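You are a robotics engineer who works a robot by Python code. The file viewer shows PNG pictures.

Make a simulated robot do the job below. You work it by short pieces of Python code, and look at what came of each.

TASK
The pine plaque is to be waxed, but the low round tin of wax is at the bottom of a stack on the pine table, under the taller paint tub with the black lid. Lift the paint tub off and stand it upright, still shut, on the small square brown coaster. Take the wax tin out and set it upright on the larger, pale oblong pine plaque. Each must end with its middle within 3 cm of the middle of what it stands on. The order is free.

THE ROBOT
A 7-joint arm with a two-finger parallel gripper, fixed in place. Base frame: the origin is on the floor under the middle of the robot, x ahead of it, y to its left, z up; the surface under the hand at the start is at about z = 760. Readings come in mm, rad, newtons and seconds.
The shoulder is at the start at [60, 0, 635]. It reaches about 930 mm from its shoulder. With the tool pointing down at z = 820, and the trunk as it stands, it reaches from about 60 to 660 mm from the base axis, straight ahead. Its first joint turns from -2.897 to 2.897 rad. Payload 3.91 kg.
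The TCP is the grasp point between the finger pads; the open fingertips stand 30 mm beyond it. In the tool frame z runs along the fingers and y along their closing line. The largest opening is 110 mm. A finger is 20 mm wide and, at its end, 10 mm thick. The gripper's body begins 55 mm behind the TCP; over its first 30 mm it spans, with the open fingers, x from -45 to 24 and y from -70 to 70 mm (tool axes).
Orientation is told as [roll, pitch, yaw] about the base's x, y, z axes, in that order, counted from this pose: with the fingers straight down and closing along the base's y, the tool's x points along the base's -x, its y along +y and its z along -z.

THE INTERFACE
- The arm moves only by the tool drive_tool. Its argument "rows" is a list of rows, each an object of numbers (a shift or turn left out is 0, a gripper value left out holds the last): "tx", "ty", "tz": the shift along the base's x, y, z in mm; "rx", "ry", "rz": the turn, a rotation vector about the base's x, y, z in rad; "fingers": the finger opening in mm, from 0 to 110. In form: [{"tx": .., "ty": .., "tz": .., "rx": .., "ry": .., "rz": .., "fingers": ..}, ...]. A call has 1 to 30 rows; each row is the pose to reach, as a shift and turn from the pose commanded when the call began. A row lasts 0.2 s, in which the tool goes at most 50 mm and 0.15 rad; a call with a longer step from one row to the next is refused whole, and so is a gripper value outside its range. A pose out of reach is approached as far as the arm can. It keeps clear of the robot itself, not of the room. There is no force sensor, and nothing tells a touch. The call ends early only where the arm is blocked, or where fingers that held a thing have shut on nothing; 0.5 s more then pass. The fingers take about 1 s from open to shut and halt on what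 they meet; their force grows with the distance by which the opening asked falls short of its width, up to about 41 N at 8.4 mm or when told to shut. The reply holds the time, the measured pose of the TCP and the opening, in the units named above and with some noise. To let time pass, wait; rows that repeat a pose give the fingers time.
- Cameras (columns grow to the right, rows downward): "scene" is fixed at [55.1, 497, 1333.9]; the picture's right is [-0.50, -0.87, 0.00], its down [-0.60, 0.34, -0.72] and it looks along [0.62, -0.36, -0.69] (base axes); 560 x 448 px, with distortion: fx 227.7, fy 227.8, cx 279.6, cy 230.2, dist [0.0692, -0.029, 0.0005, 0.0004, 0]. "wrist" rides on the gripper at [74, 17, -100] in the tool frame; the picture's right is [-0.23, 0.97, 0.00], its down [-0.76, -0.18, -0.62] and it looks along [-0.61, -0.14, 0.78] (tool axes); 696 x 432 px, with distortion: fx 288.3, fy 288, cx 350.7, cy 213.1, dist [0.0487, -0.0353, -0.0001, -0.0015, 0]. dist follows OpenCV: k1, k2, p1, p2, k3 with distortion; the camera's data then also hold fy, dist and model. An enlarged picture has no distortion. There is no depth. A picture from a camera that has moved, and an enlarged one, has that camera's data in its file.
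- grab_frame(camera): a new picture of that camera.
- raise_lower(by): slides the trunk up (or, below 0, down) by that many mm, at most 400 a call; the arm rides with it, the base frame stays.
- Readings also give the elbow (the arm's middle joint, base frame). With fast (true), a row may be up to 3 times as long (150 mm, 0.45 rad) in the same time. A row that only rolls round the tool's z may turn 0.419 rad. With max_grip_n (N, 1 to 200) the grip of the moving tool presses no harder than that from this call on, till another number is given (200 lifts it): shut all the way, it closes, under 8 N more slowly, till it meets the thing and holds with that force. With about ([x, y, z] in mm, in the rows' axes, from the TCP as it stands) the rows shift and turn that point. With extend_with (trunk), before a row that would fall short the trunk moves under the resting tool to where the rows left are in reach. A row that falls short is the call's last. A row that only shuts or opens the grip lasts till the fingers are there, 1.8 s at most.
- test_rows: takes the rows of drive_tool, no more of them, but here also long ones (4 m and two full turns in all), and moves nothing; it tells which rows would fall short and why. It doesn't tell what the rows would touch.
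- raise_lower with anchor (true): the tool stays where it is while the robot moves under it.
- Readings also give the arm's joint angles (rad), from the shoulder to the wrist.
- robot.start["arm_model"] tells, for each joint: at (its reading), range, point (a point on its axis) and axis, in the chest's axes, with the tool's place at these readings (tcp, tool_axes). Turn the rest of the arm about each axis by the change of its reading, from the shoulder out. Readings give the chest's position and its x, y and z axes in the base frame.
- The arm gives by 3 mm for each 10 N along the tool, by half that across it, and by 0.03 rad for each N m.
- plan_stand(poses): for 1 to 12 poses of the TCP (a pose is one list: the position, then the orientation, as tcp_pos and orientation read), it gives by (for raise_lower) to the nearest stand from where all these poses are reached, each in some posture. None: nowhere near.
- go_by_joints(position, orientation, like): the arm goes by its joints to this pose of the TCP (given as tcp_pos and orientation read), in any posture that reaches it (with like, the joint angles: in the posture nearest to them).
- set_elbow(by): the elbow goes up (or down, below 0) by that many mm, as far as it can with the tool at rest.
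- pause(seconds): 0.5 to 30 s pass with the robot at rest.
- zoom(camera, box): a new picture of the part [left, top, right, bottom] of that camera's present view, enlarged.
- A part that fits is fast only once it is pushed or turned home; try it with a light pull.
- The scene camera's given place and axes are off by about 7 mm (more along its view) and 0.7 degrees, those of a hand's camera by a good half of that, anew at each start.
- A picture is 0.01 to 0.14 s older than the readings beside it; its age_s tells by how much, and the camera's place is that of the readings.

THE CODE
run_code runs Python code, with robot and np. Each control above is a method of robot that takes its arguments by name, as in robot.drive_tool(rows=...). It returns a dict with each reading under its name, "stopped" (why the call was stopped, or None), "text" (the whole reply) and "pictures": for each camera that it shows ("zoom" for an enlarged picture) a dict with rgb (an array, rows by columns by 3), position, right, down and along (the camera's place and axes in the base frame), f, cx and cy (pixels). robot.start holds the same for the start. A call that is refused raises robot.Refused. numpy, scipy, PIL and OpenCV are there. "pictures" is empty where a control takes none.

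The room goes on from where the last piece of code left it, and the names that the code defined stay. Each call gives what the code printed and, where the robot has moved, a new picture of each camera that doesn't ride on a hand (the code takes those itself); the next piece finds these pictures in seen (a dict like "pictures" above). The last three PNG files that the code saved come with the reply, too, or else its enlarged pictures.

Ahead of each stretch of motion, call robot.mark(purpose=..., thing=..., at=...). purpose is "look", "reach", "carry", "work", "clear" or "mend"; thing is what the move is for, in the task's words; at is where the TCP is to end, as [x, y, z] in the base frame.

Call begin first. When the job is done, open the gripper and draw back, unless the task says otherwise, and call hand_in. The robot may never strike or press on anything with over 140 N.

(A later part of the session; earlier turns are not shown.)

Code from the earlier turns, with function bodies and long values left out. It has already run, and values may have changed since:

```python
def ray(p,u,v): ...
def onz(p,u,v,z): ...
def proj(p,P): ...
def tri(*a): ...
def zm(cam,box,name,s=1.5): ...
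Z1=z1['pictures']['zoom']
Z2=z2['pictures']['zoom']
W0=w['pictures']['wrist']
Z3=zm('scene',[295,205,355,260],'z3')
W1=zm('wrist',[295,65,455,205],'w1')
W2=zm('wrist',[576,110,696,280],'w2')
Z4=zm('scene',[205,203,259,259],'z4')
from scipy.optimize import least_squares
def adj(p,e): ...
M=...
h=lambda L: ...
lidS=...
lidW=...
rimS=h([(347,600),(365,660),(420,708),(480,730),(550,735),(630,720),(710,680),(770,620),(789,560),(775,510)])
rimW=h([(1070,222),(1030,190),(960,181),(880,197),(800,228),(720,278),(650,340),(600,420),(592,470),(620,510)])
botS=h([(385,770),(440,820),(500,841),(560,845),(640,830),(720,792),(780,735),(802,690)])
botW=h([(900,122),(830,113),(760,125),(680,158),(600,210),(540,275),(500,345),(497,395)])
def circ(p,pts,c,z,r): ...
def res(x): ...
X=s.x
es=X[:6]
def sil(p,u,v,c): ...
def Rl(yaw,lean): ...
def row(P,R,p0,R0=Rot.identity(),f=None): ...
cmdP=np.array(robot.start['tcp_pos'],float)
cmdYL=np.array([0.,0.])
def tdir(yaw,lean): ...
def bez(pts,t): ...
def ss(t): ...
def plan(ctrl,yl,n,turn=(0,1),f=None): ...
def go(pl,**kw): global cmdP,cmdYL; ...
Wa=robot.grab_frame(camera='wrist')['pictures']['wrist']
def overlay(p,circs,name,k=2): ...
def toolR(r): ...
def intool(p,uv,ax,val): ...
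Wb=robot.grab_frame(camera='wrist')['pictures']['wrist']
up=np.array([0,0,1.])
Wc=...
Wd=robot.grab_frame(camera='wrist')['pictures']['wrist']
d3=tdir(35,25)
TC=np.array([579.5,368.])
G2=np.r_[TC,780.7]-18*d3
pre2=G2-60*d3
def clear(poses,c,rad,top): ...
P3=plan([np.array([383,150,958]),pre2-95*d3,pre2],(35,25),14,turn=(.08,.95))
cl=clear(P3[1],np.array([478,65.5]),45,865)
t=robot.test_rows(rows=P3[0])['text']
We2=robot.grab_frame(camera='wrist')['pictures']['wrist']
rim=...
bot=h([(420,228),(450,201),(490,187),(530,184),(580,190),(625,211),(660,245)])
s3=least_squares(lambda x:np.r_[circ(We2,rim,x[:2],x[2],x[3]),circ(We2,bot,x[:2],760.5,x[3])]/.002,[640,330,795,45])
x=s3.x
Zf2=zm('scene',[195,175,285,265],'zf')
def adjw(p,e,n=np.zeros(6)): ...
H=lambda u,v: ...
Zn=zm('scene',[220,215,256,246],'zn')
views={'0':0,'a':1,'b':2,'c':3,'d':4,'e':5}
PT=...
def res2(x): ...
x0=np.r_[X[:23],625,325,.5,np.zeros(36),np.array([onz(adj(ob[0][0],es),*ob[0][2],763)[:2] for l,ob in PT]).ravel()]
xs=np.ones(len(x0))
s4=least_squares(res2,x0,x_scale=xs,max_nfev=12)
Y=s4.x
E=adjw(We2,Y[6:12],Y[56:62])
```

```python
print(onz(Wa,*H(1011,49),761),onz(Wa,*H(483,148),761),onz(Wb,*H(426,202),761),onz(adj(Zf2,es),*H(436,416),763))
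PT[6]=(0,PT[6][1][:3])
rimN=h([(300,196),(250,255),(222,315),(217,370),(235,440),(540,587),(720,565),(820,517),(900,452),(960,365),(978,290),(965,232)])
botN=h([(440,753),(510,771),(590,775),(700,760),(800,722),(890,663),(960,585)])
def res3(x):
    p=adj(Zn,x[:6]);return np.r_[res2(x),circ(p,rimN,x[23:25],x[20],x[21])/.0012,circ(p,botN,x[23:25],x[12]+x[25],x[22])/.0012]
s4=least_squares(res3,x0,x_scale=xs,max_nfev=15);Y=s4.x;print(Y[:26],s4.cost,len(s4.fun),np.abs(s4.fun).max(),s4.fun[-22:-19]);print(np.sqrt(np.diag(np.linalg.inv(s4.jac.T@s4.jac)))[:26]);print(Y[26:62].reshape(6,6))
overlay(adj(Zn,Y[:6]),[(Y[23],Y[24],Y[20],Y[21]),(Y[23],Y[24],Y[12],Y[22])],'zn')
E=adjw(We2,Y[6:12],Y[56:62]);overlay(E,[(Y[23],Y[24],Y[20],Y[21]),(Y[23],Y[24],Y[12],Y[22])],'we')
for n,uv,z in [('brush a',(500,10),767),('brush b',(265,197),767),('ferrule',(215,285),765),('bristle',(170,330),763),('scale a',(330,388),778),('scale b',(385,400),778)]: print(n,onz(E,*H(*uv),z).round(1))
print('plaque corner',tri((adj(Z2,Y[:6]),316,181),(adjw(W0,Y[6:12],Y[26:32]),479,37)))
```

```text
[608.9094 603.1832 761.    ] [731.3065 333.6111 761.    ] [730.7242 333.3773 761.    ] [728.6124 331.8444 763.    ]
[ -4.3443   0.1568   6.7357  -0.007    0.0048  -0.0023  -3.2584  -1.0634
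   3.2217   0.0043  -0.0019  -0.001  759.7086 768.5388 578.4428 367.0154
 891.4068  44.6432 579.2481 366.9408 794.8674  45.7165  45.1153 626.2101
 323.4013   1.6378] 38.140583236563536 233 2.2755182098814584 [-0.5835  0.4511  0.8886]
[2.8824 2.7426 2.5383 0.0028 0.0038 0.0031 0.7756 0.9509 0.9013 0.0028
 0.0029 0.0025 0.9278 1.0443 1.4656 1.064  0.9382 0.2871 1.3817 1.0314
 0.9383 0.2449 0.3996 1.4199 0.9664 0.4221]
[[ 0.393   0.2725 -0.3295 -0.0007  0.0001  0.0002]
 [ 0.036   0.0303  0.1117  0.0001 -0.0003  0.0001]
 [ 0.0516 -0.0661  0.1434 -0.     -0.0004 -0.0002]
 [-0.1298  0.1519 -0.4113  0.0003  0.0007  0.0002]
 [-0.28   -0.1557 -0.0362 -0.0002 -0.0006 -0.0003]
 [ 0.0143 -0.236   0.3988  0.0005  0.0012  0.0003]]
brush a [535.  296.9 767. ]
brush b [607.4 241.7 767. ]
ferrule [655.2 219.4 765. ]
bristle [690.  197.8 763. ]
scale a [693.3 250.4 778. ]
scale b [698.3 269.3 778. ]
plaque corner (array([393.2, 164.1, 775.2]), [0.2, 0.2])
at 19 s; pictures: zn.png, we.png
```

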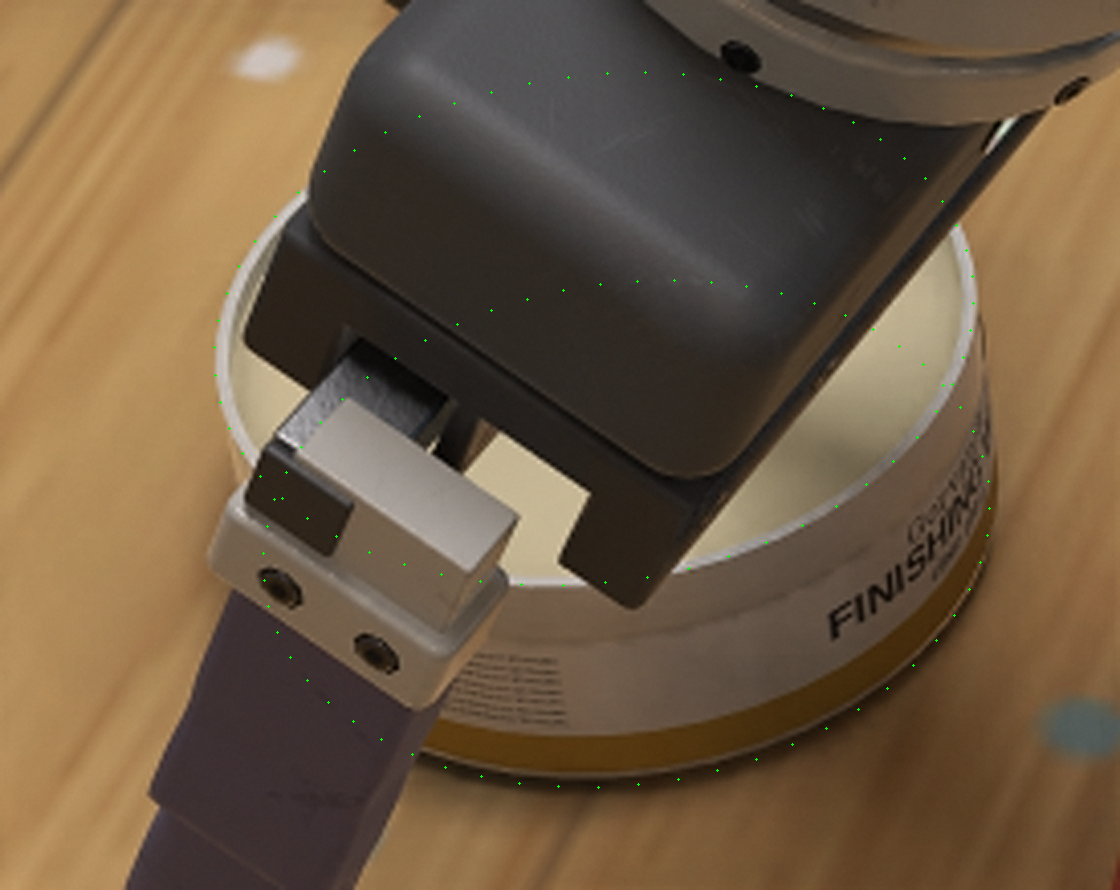

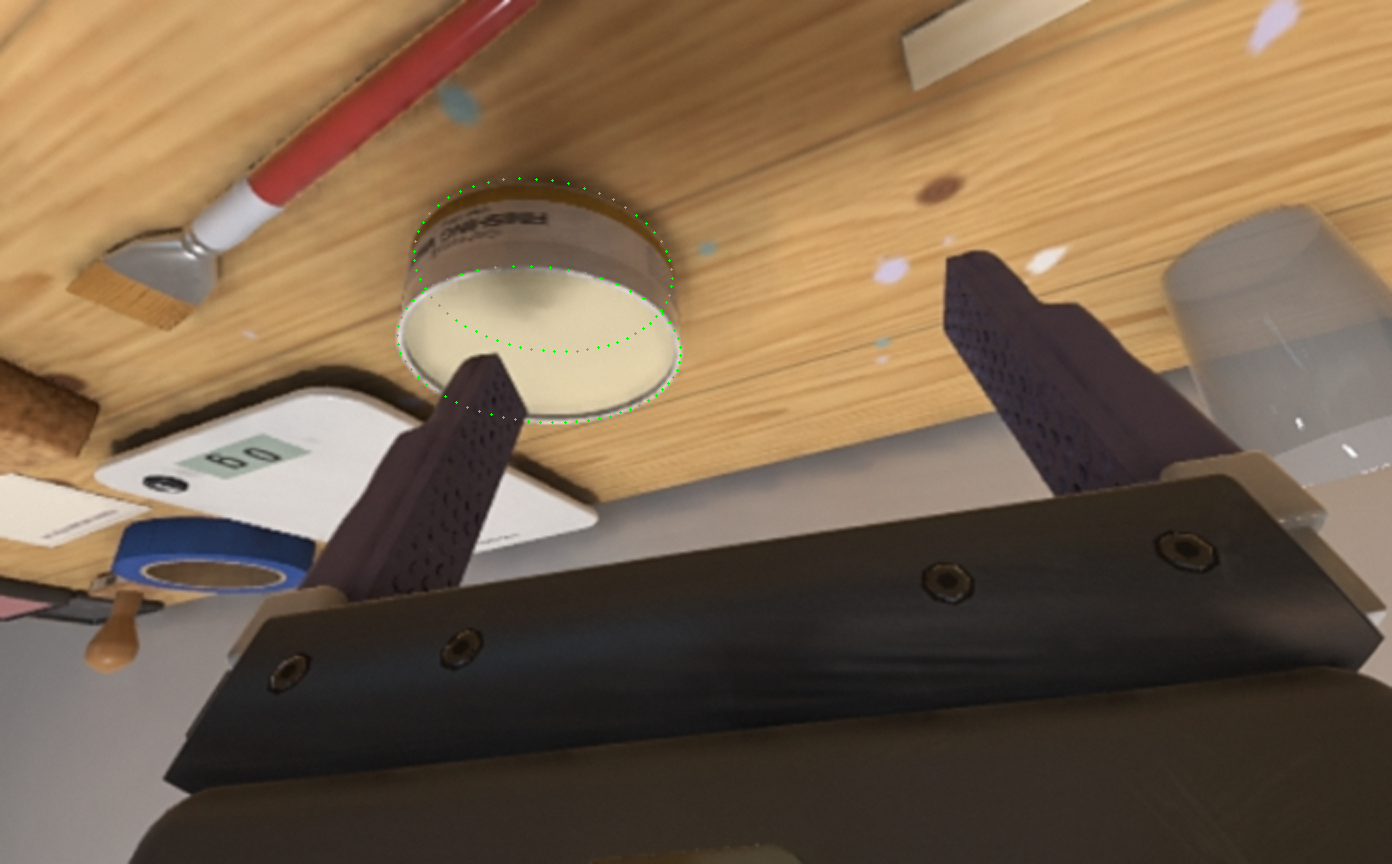

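```python
es=Y[:6];ewc=Y[6:12]
d3=tdir(27,25);TC=np.array([626.6,324.2]);G2=np.r_[TC,779.7]-18*d3;pre2=G2-50*d3
P4=plan([pre2-22*d3,pre2],(27,25),6)
cl=clear(P4[1],Y[23:25],46,795);t=robot.test_rows(rows=P4[0]+[row(G2,Rl(27,25),cmdP,Rl(*cmdYL)),row(G2+55*up,Rl(27,25),cmdP,Rl(*cmdYL))])['text'];print(cl,t)
if cl.min()>10 and 'every row' in t:
    robot.mark(purpose="reach",thing="wax tin",at=[float(v) for v in G2])
    r=go(P4);rf=r
    Wf=robot.grab_frame(camera='wrist')['pictures']['wrist'];overlay(adjw(Wf,ewc),[(Y[23],Y[24],Y[20],Y[21]),(Y[23],Y[24],Y[12],Y[22])],'wf')
    print('tin in tool',toolR(r).T@(np.r_[Y[23:25],780]-r['tcp_pos']))
```

```text
[25. 27. 28. 26. 19. 14.] every row is in reach
None | cmd [600.9942 311.1532 841.3289] [27. 25.]
time_s: 20.6
tcp_pos: [599.8, 309.4, 842.5]
orientation: [0.0, -0.432, 0.47]
width: 109.3
joint angles: [-0.262, 0.466, 0.459, 1.031, -0.283, 1.257, 0.194]
elbow: [250.4, 67.0, 954.9]
joints allow a turn about the tool's z of: [2.967, -3.491]
trunk travel left (down, up): [-190.0, 0.0]
chest position: [1.9, 1.4, 635.1]
chest axes: [[1.0, 0.0, -0.0024], [0.0, 1.0, -0.0025], [0.0024, 0.0025, 1.0]]
tin in tool [-0.9737  0.5223 69.2716]
at 21 s; pictures: scene, wf.png
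```

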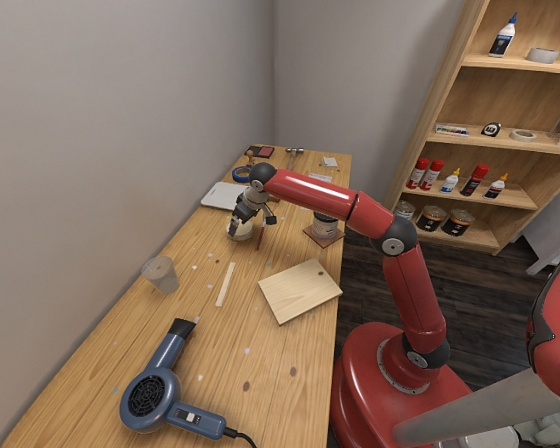

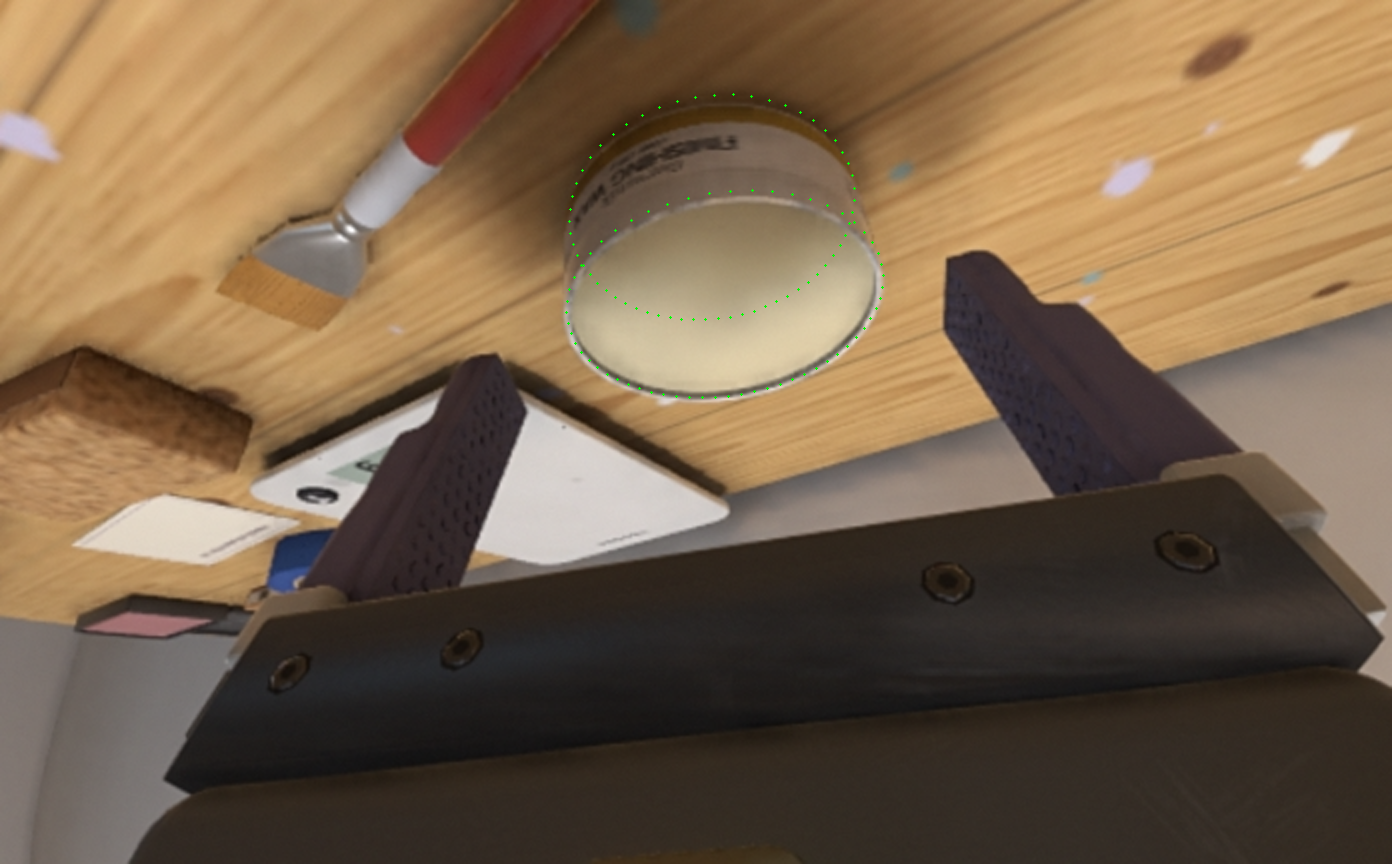

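```python
G2=G2+np.array([1.5,.8,0])
robot.mark(purpose="reach",thing="wax tin",at=[float(v) for v in G2])
rows,poses=plan([G2],(27,25),6)
rows.append(dict(rows[-1],fingers=0))
r=go((rows,poses),max_grip_n=22);rg=r
Wg=robot.grab_frame(camera='wrist')['pictures']['wrist'];overlay(Wg,[],'wg')
Zg=zm('scene',[205,195,285,260],'zg')
Zp=zm('scene',[245,205,365,335],'zp')
pl=np.array([onz(adj(Z2,es),*uv,775.2) for uv in [(316,181),(410,300),(192,409),(118,265)]]);PC=pl.mean(0);print(pl,PC)
print('plaque edge',[sil(adj(Z2,es),*q,pl[2,:2]) for q in [(192,409),(193,419)]])
overlay(adj(Zp,es),[(*PC,45)]+[(*q,2) for q in pl],'zp')
```

```text
None | cmd [621.322  321.5464 796.0135] [27. 25.]
time_s: 23.4
tcp_pos: [621.9, 320.1, 797.3]
orientation: [0.004, -0.435, 0.47]
width: 91.1
joint angles: [-0.271, 0.522, 0.443, 1.075, -0.298, 1.157, 0.206]
elbow: [262.2, 74.8, 940.9]
joints allow a turn about the tool's z of: [2.967, -3.491]
trunk travel left (down, up): [-190.0, 0.0]
chest position: [2.0, 1.4, 635.1]
chest axes: [[1.0, 0.0, -0.0025], [0.0, 1.0, -0.0025], [0.0025, 0.0025, 1.0]]
[[392.9336 164.0315 775.2   ]
 [255.4033 171.4243 775.2   ]
 [265.4498 368.8166 775.2   ]
 [401.6644 361.7982 775.2   ]] [328.8628 266.5177 775.2   ]
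plaque edge [(np.float64(0.0), np.float64(775.2)), (np.float64(0.9), np.float64(758.3))]
at 23 s; pictures: scene, wg.png, zg.png, zp.png
```

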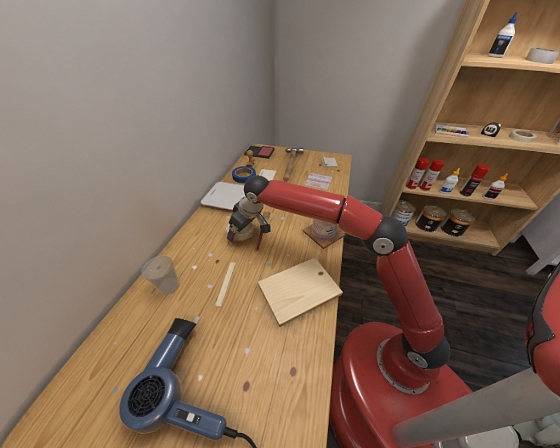

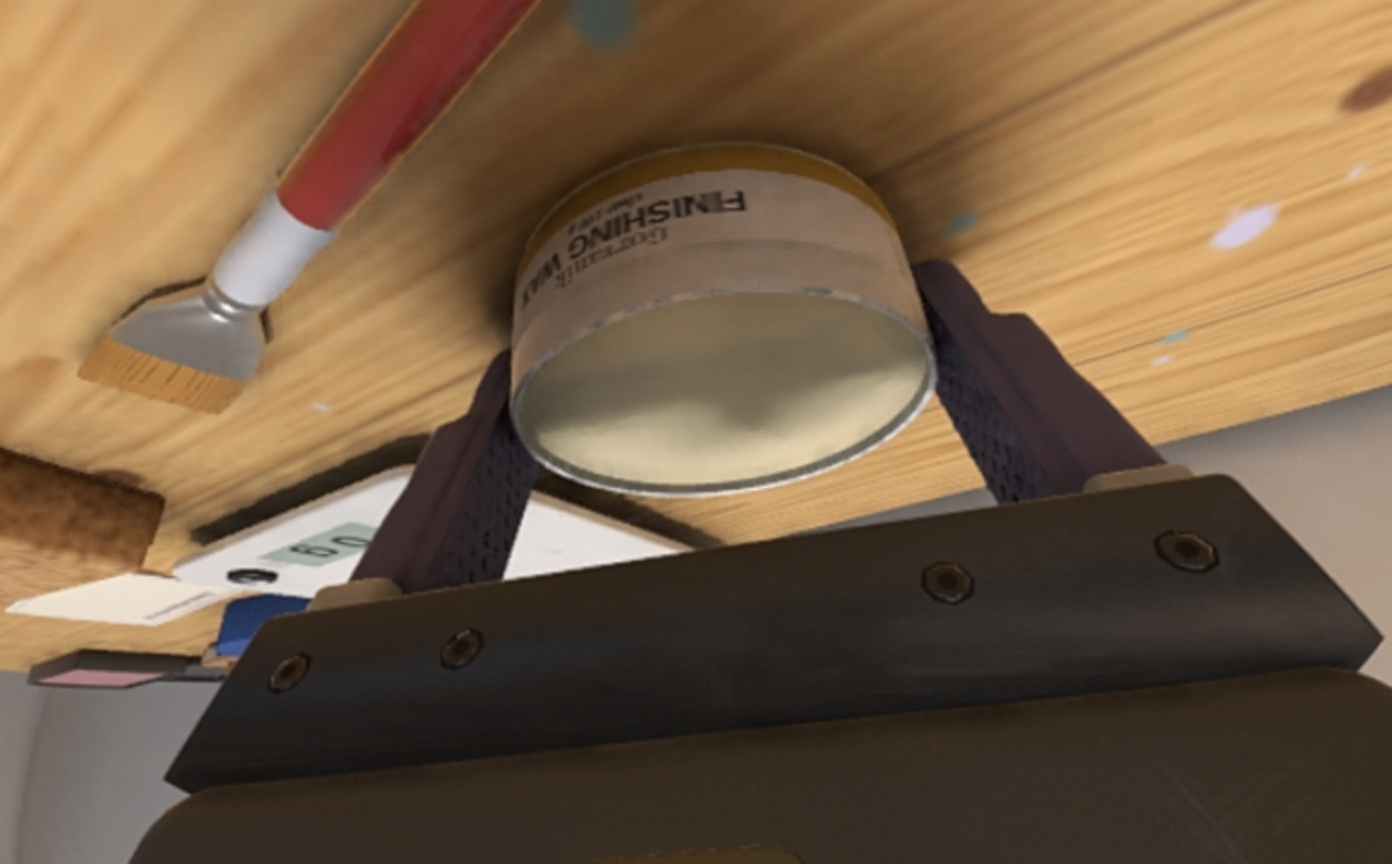

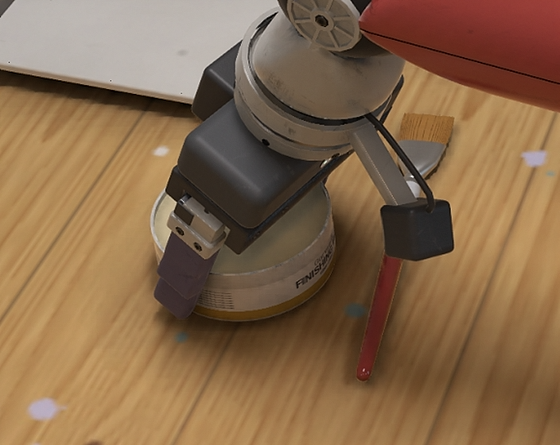

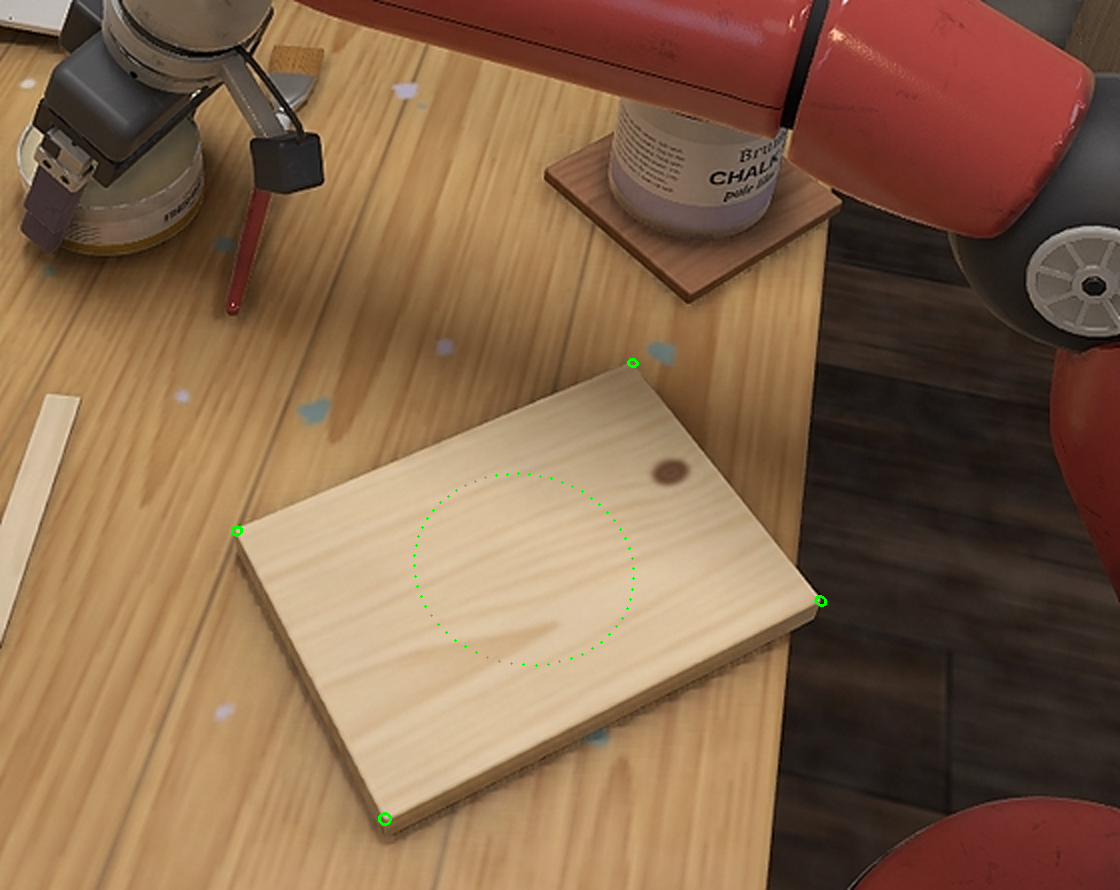

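```python
d4=tdir(33,25);F2=np.r_[PC[:2]+[.4,1.2],0]-17*d4;F2[2]=G2[2]+15.5
P5=plan([G2+45*up,G2+75*up,F2+75*up,F2+50*up,F2+12*up],(33,25),18,turn=(.08,.9));print(P5[1].round(0)[:,:3].tolist())
t=robot.test_rows(rows=P5[0])['text'];print(t,clear(P5[1],np.array([478,65.5]),45,865).min())
if 'every row' in t:
    robot.mark(purpose="carry",thing="wax tin",at=[float(v) for v in F2])
    r=go(P5);rh=r
    Wh=robot.grab_frame(camera='wrist')['pictures']['wrist'];overlay(adjw(Wh,ewc),[(*PC,45)]+[(*q,1) for q in pl],'wh')
    Zp=zm('scene',[250,225,350,330],'zp');overlay(adj(Zp,es),[(*PC,45)]+[(*q,2) for q in pl],'zp')
```

```text
[[621.0, 322.0, 799.0], [621.0, 321.0, 808.0], [617.0, 321.0, 822.0], [604.0, 318.0, 835.0], [584.0, 314.0, 845.0], [561.0, 310.0, 853.0], [534.0, 305.0, 858.0], [506.0, 299.0, 863.0], [477.0, 294.0, 866.0], [448.0, 288.0, 867.0], [419.0, 282.0, 867.0], [393.0, 277.0, 866.0], [368.0, 272.0, 863.0], [347.0, 268.0, 857.0], [331.0, 265.0, 848.0], [324.0, 264.0, 836.0], [323.0, 264.0, 827.0], [323.0, 264.0, 824.0]]
every row is in reach 98.0
None | cmd [323.2373 263.8047 823.5135] [33. 25.]
time_s: 27.8
tcp_pos: [321.4, 262.3, 825.1]
orientation: [-0.005, -0.435, 0.579]
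width: 91.1
joint angles: [-0.188, -0.316, 0.485, 1.93, 0.113, 1.058, 0.075]
elbow: [-26.4, 1.5, 1003.6]
joints allow a turn about the tool's z of: [1.745, -3.316]
trunk travel left (down, up): [-190.0, 0.0]
chest position: [-0.1, 1.0, 633.2]
chest axes: [[1.0, 0.0, 0.0], [0.0, 1.0, -0.002], [0.0, 0.002, 1.0]]
at 28 s; pictures: scene, wh.png, zp.png
```

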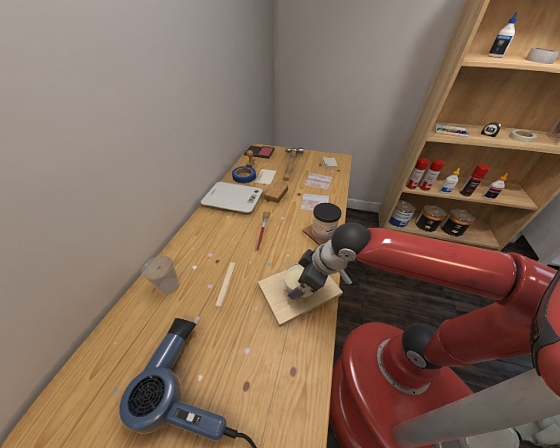

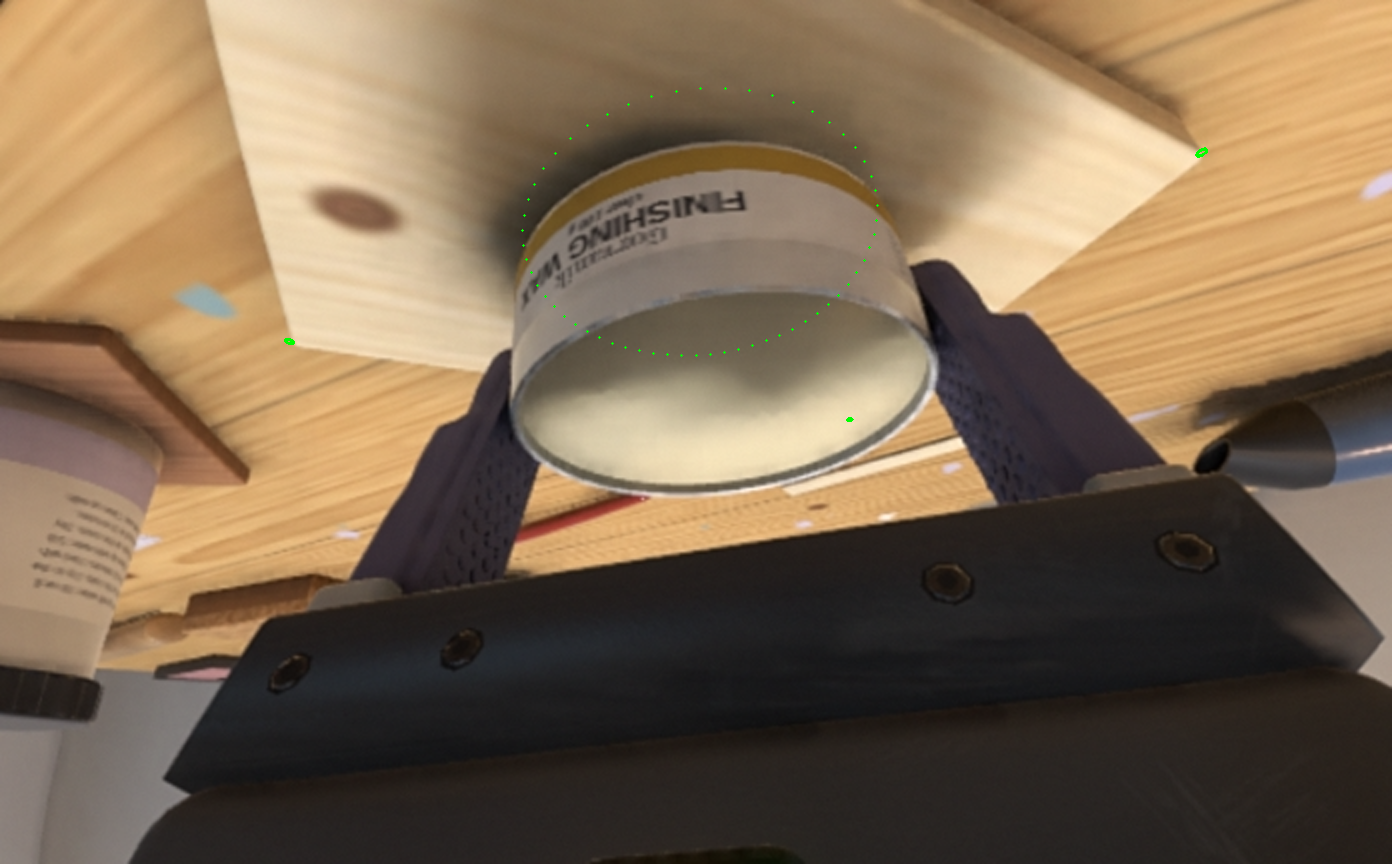

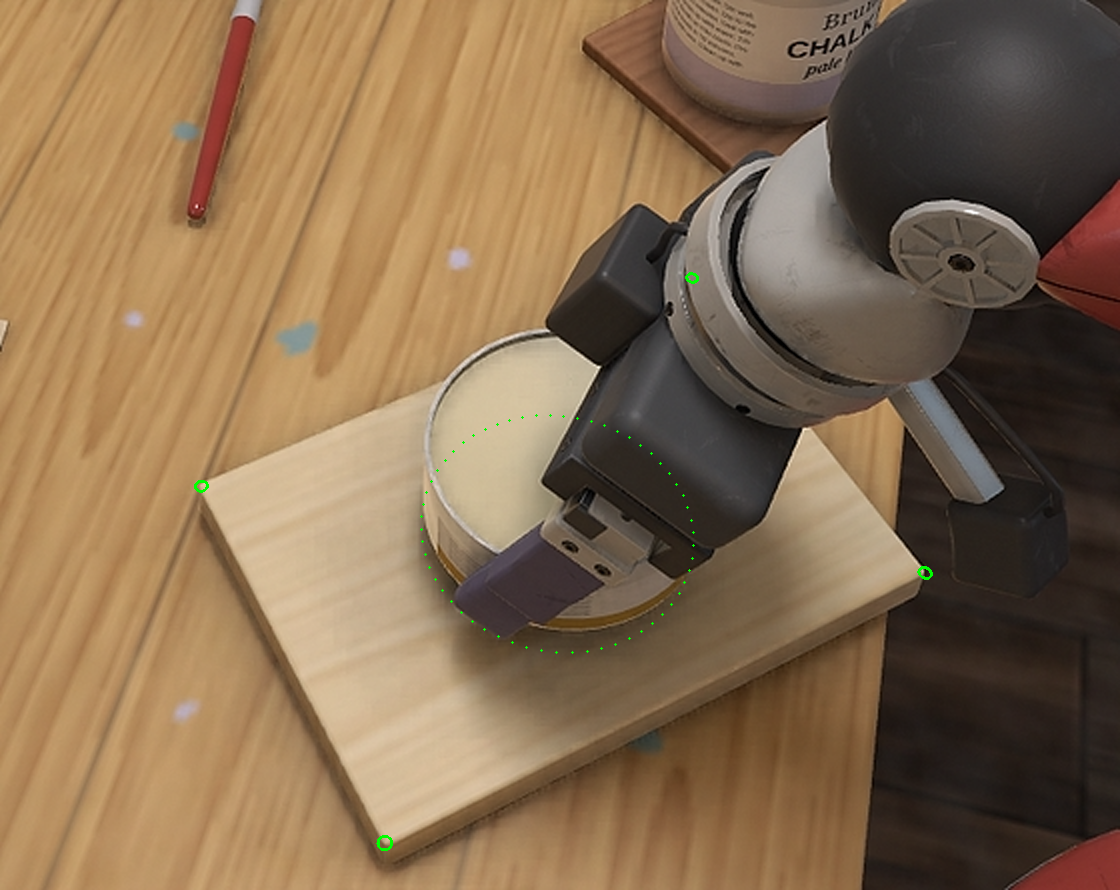

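```python
F2=F2+np.array([1,.5,-1.2])
robot.mark(purpose="carry",thing="wax tin",at=[float(v) for v in F2])
r=go(plan([F2],(33,25),4))
if r['stopped'] is None and r['tcp_pos'][2]<816:
    B2=F2-100*d4
    robot.mark(purpose="clear",thing="wax tin",at=[float(v) for v in B2])
    rows,poses=plan([B2],(33,25),7,f=110)
    r=go(([dict(fingers=110)]+rows,poses))
Wi=robot.grab_frame(camera='wrist')['pictures']['wrist'];overlay(adjw(Wi,ewc),[(*PC,45),(PC[0],PC[1],PC[2]+35,45.6)]+[(*q,1) for q in pl],'wi')
CO=np.array([onz(adj(m[0],es),*m[1],Y[13]) for m in M[:4]]).mean(0)
Zp=zm('scene',[245,195,365,330],'zp');overlay(adj(Zp,es),[(*PC,45),(*CO,41.5),(CO[0],CO[1],CO[2]+96.5,44.6)],'zp')
Za=zm('scene',[100,135,360,448],'za');overlay(Za,[],'za')
```

```text
None | cmd [324.2373 264.3047 810.3135] [33. 25.]
time_s: 28.9
tcp_pos: [323.2, 263.0, 813.6]
orientation: [0.0, -0.438, 0.575]
width: 91.1
joint angles: [-0.19, -0.312, 0.487, 1.965, 0.115, 1.018, 0.075]
elbow: [-26.4, 0.7, 1002.5]
joints allow a turn about the tool's z of: [1.745, -3.316]
trunk travel left (down, up): [-190.0, 0.0]
chest position: [-0.2, 0.8, 633.3]
chest axes: [[1.0, 0.0, 0.0002], [0.0, 1.0, -0.0018], [-0.0002, 0.0018, 1.0]]
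None | cmd [288.7936 241.2873 900.9443] [33. 25.]
time_s: 31.2
tcp_pos: [288.5, 240.7, 902.9]
orientation: [0.0, -0.438, 0.575]
width: 109.8
joint angles: [-0.208, -0.394, 0.415, 1.763, 0.14, 1.302, 0.047]
elbow: [-53.6, -7.0, 994.2]
joints allow a turn about the tool's z of: [1.571, -3.491]
trunk travel left (down, up): [-190.0, 0.0]
chest position: [-0.3, 0.8, 633.2]
chest axes: [[1.0, 0.0, 0.0003], [0.0, 1.0, -0.0018], [-0.0003, 0.0018, 1.0]]
at 31 s; pictures: scene, wi.png, zp.png, za.png
```

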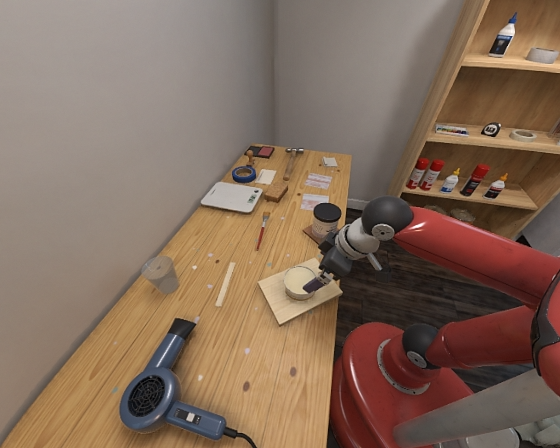

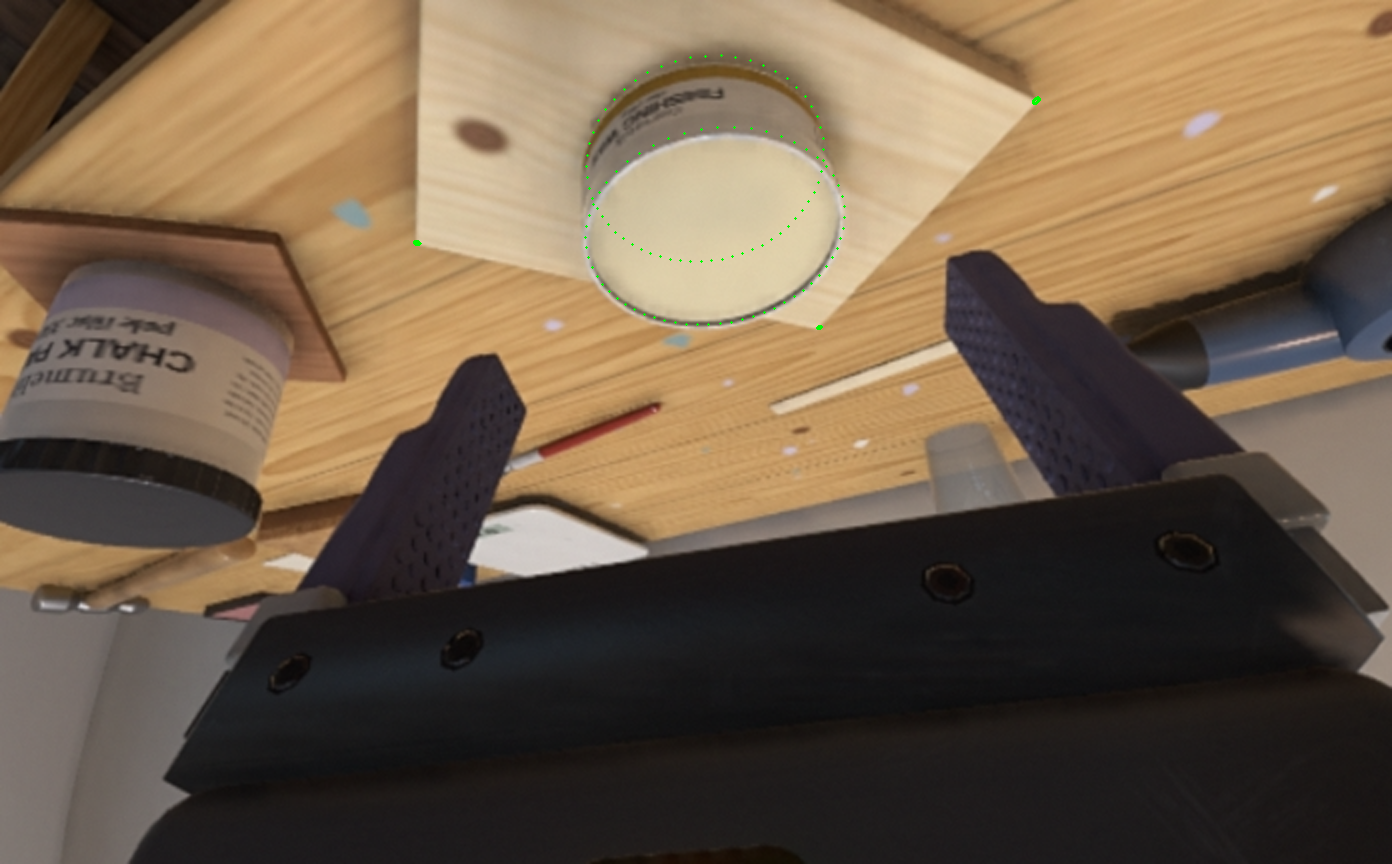

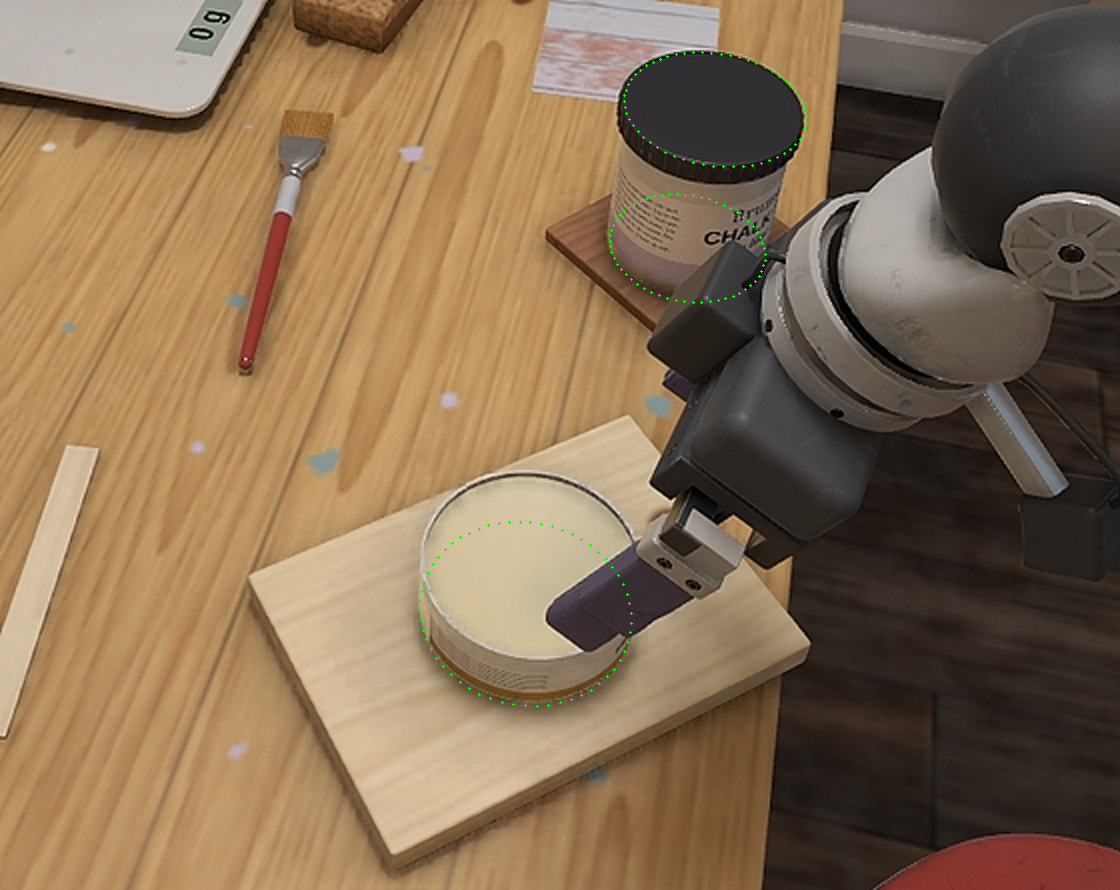

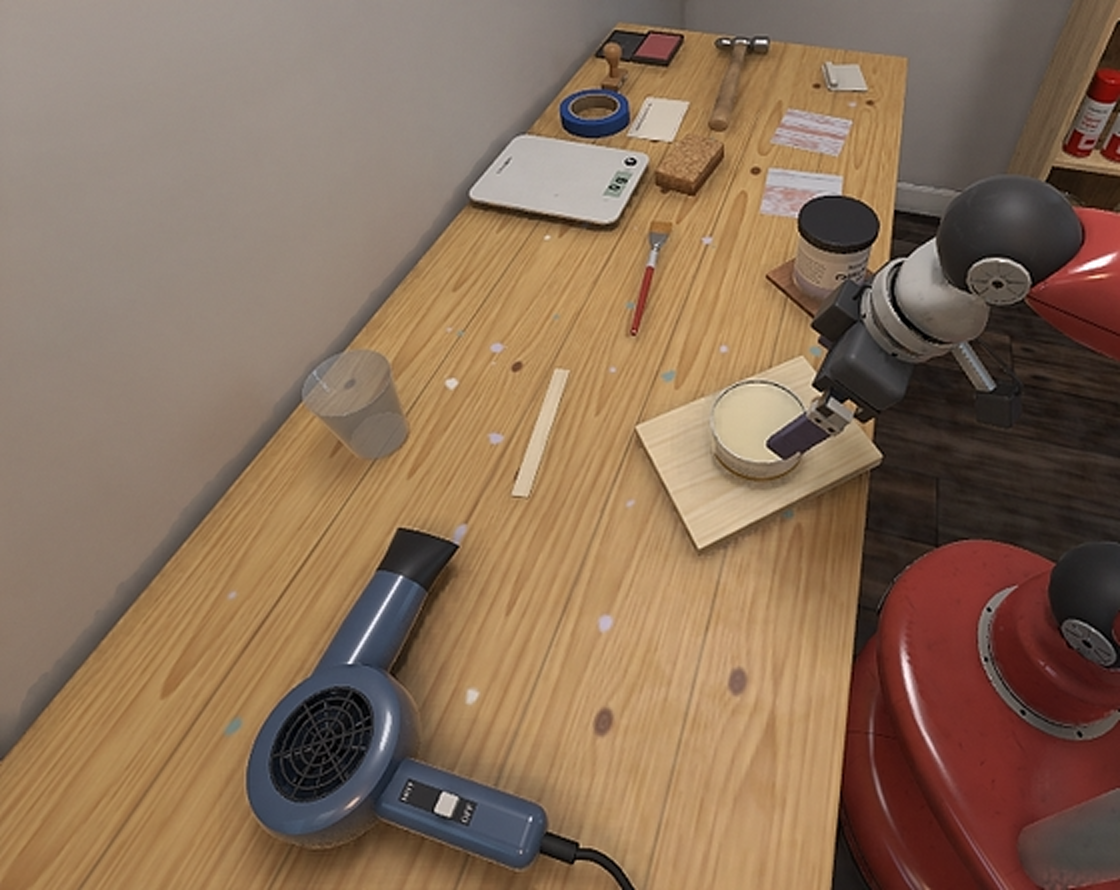

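Request:
hand_in()

```text
Handed in.
```

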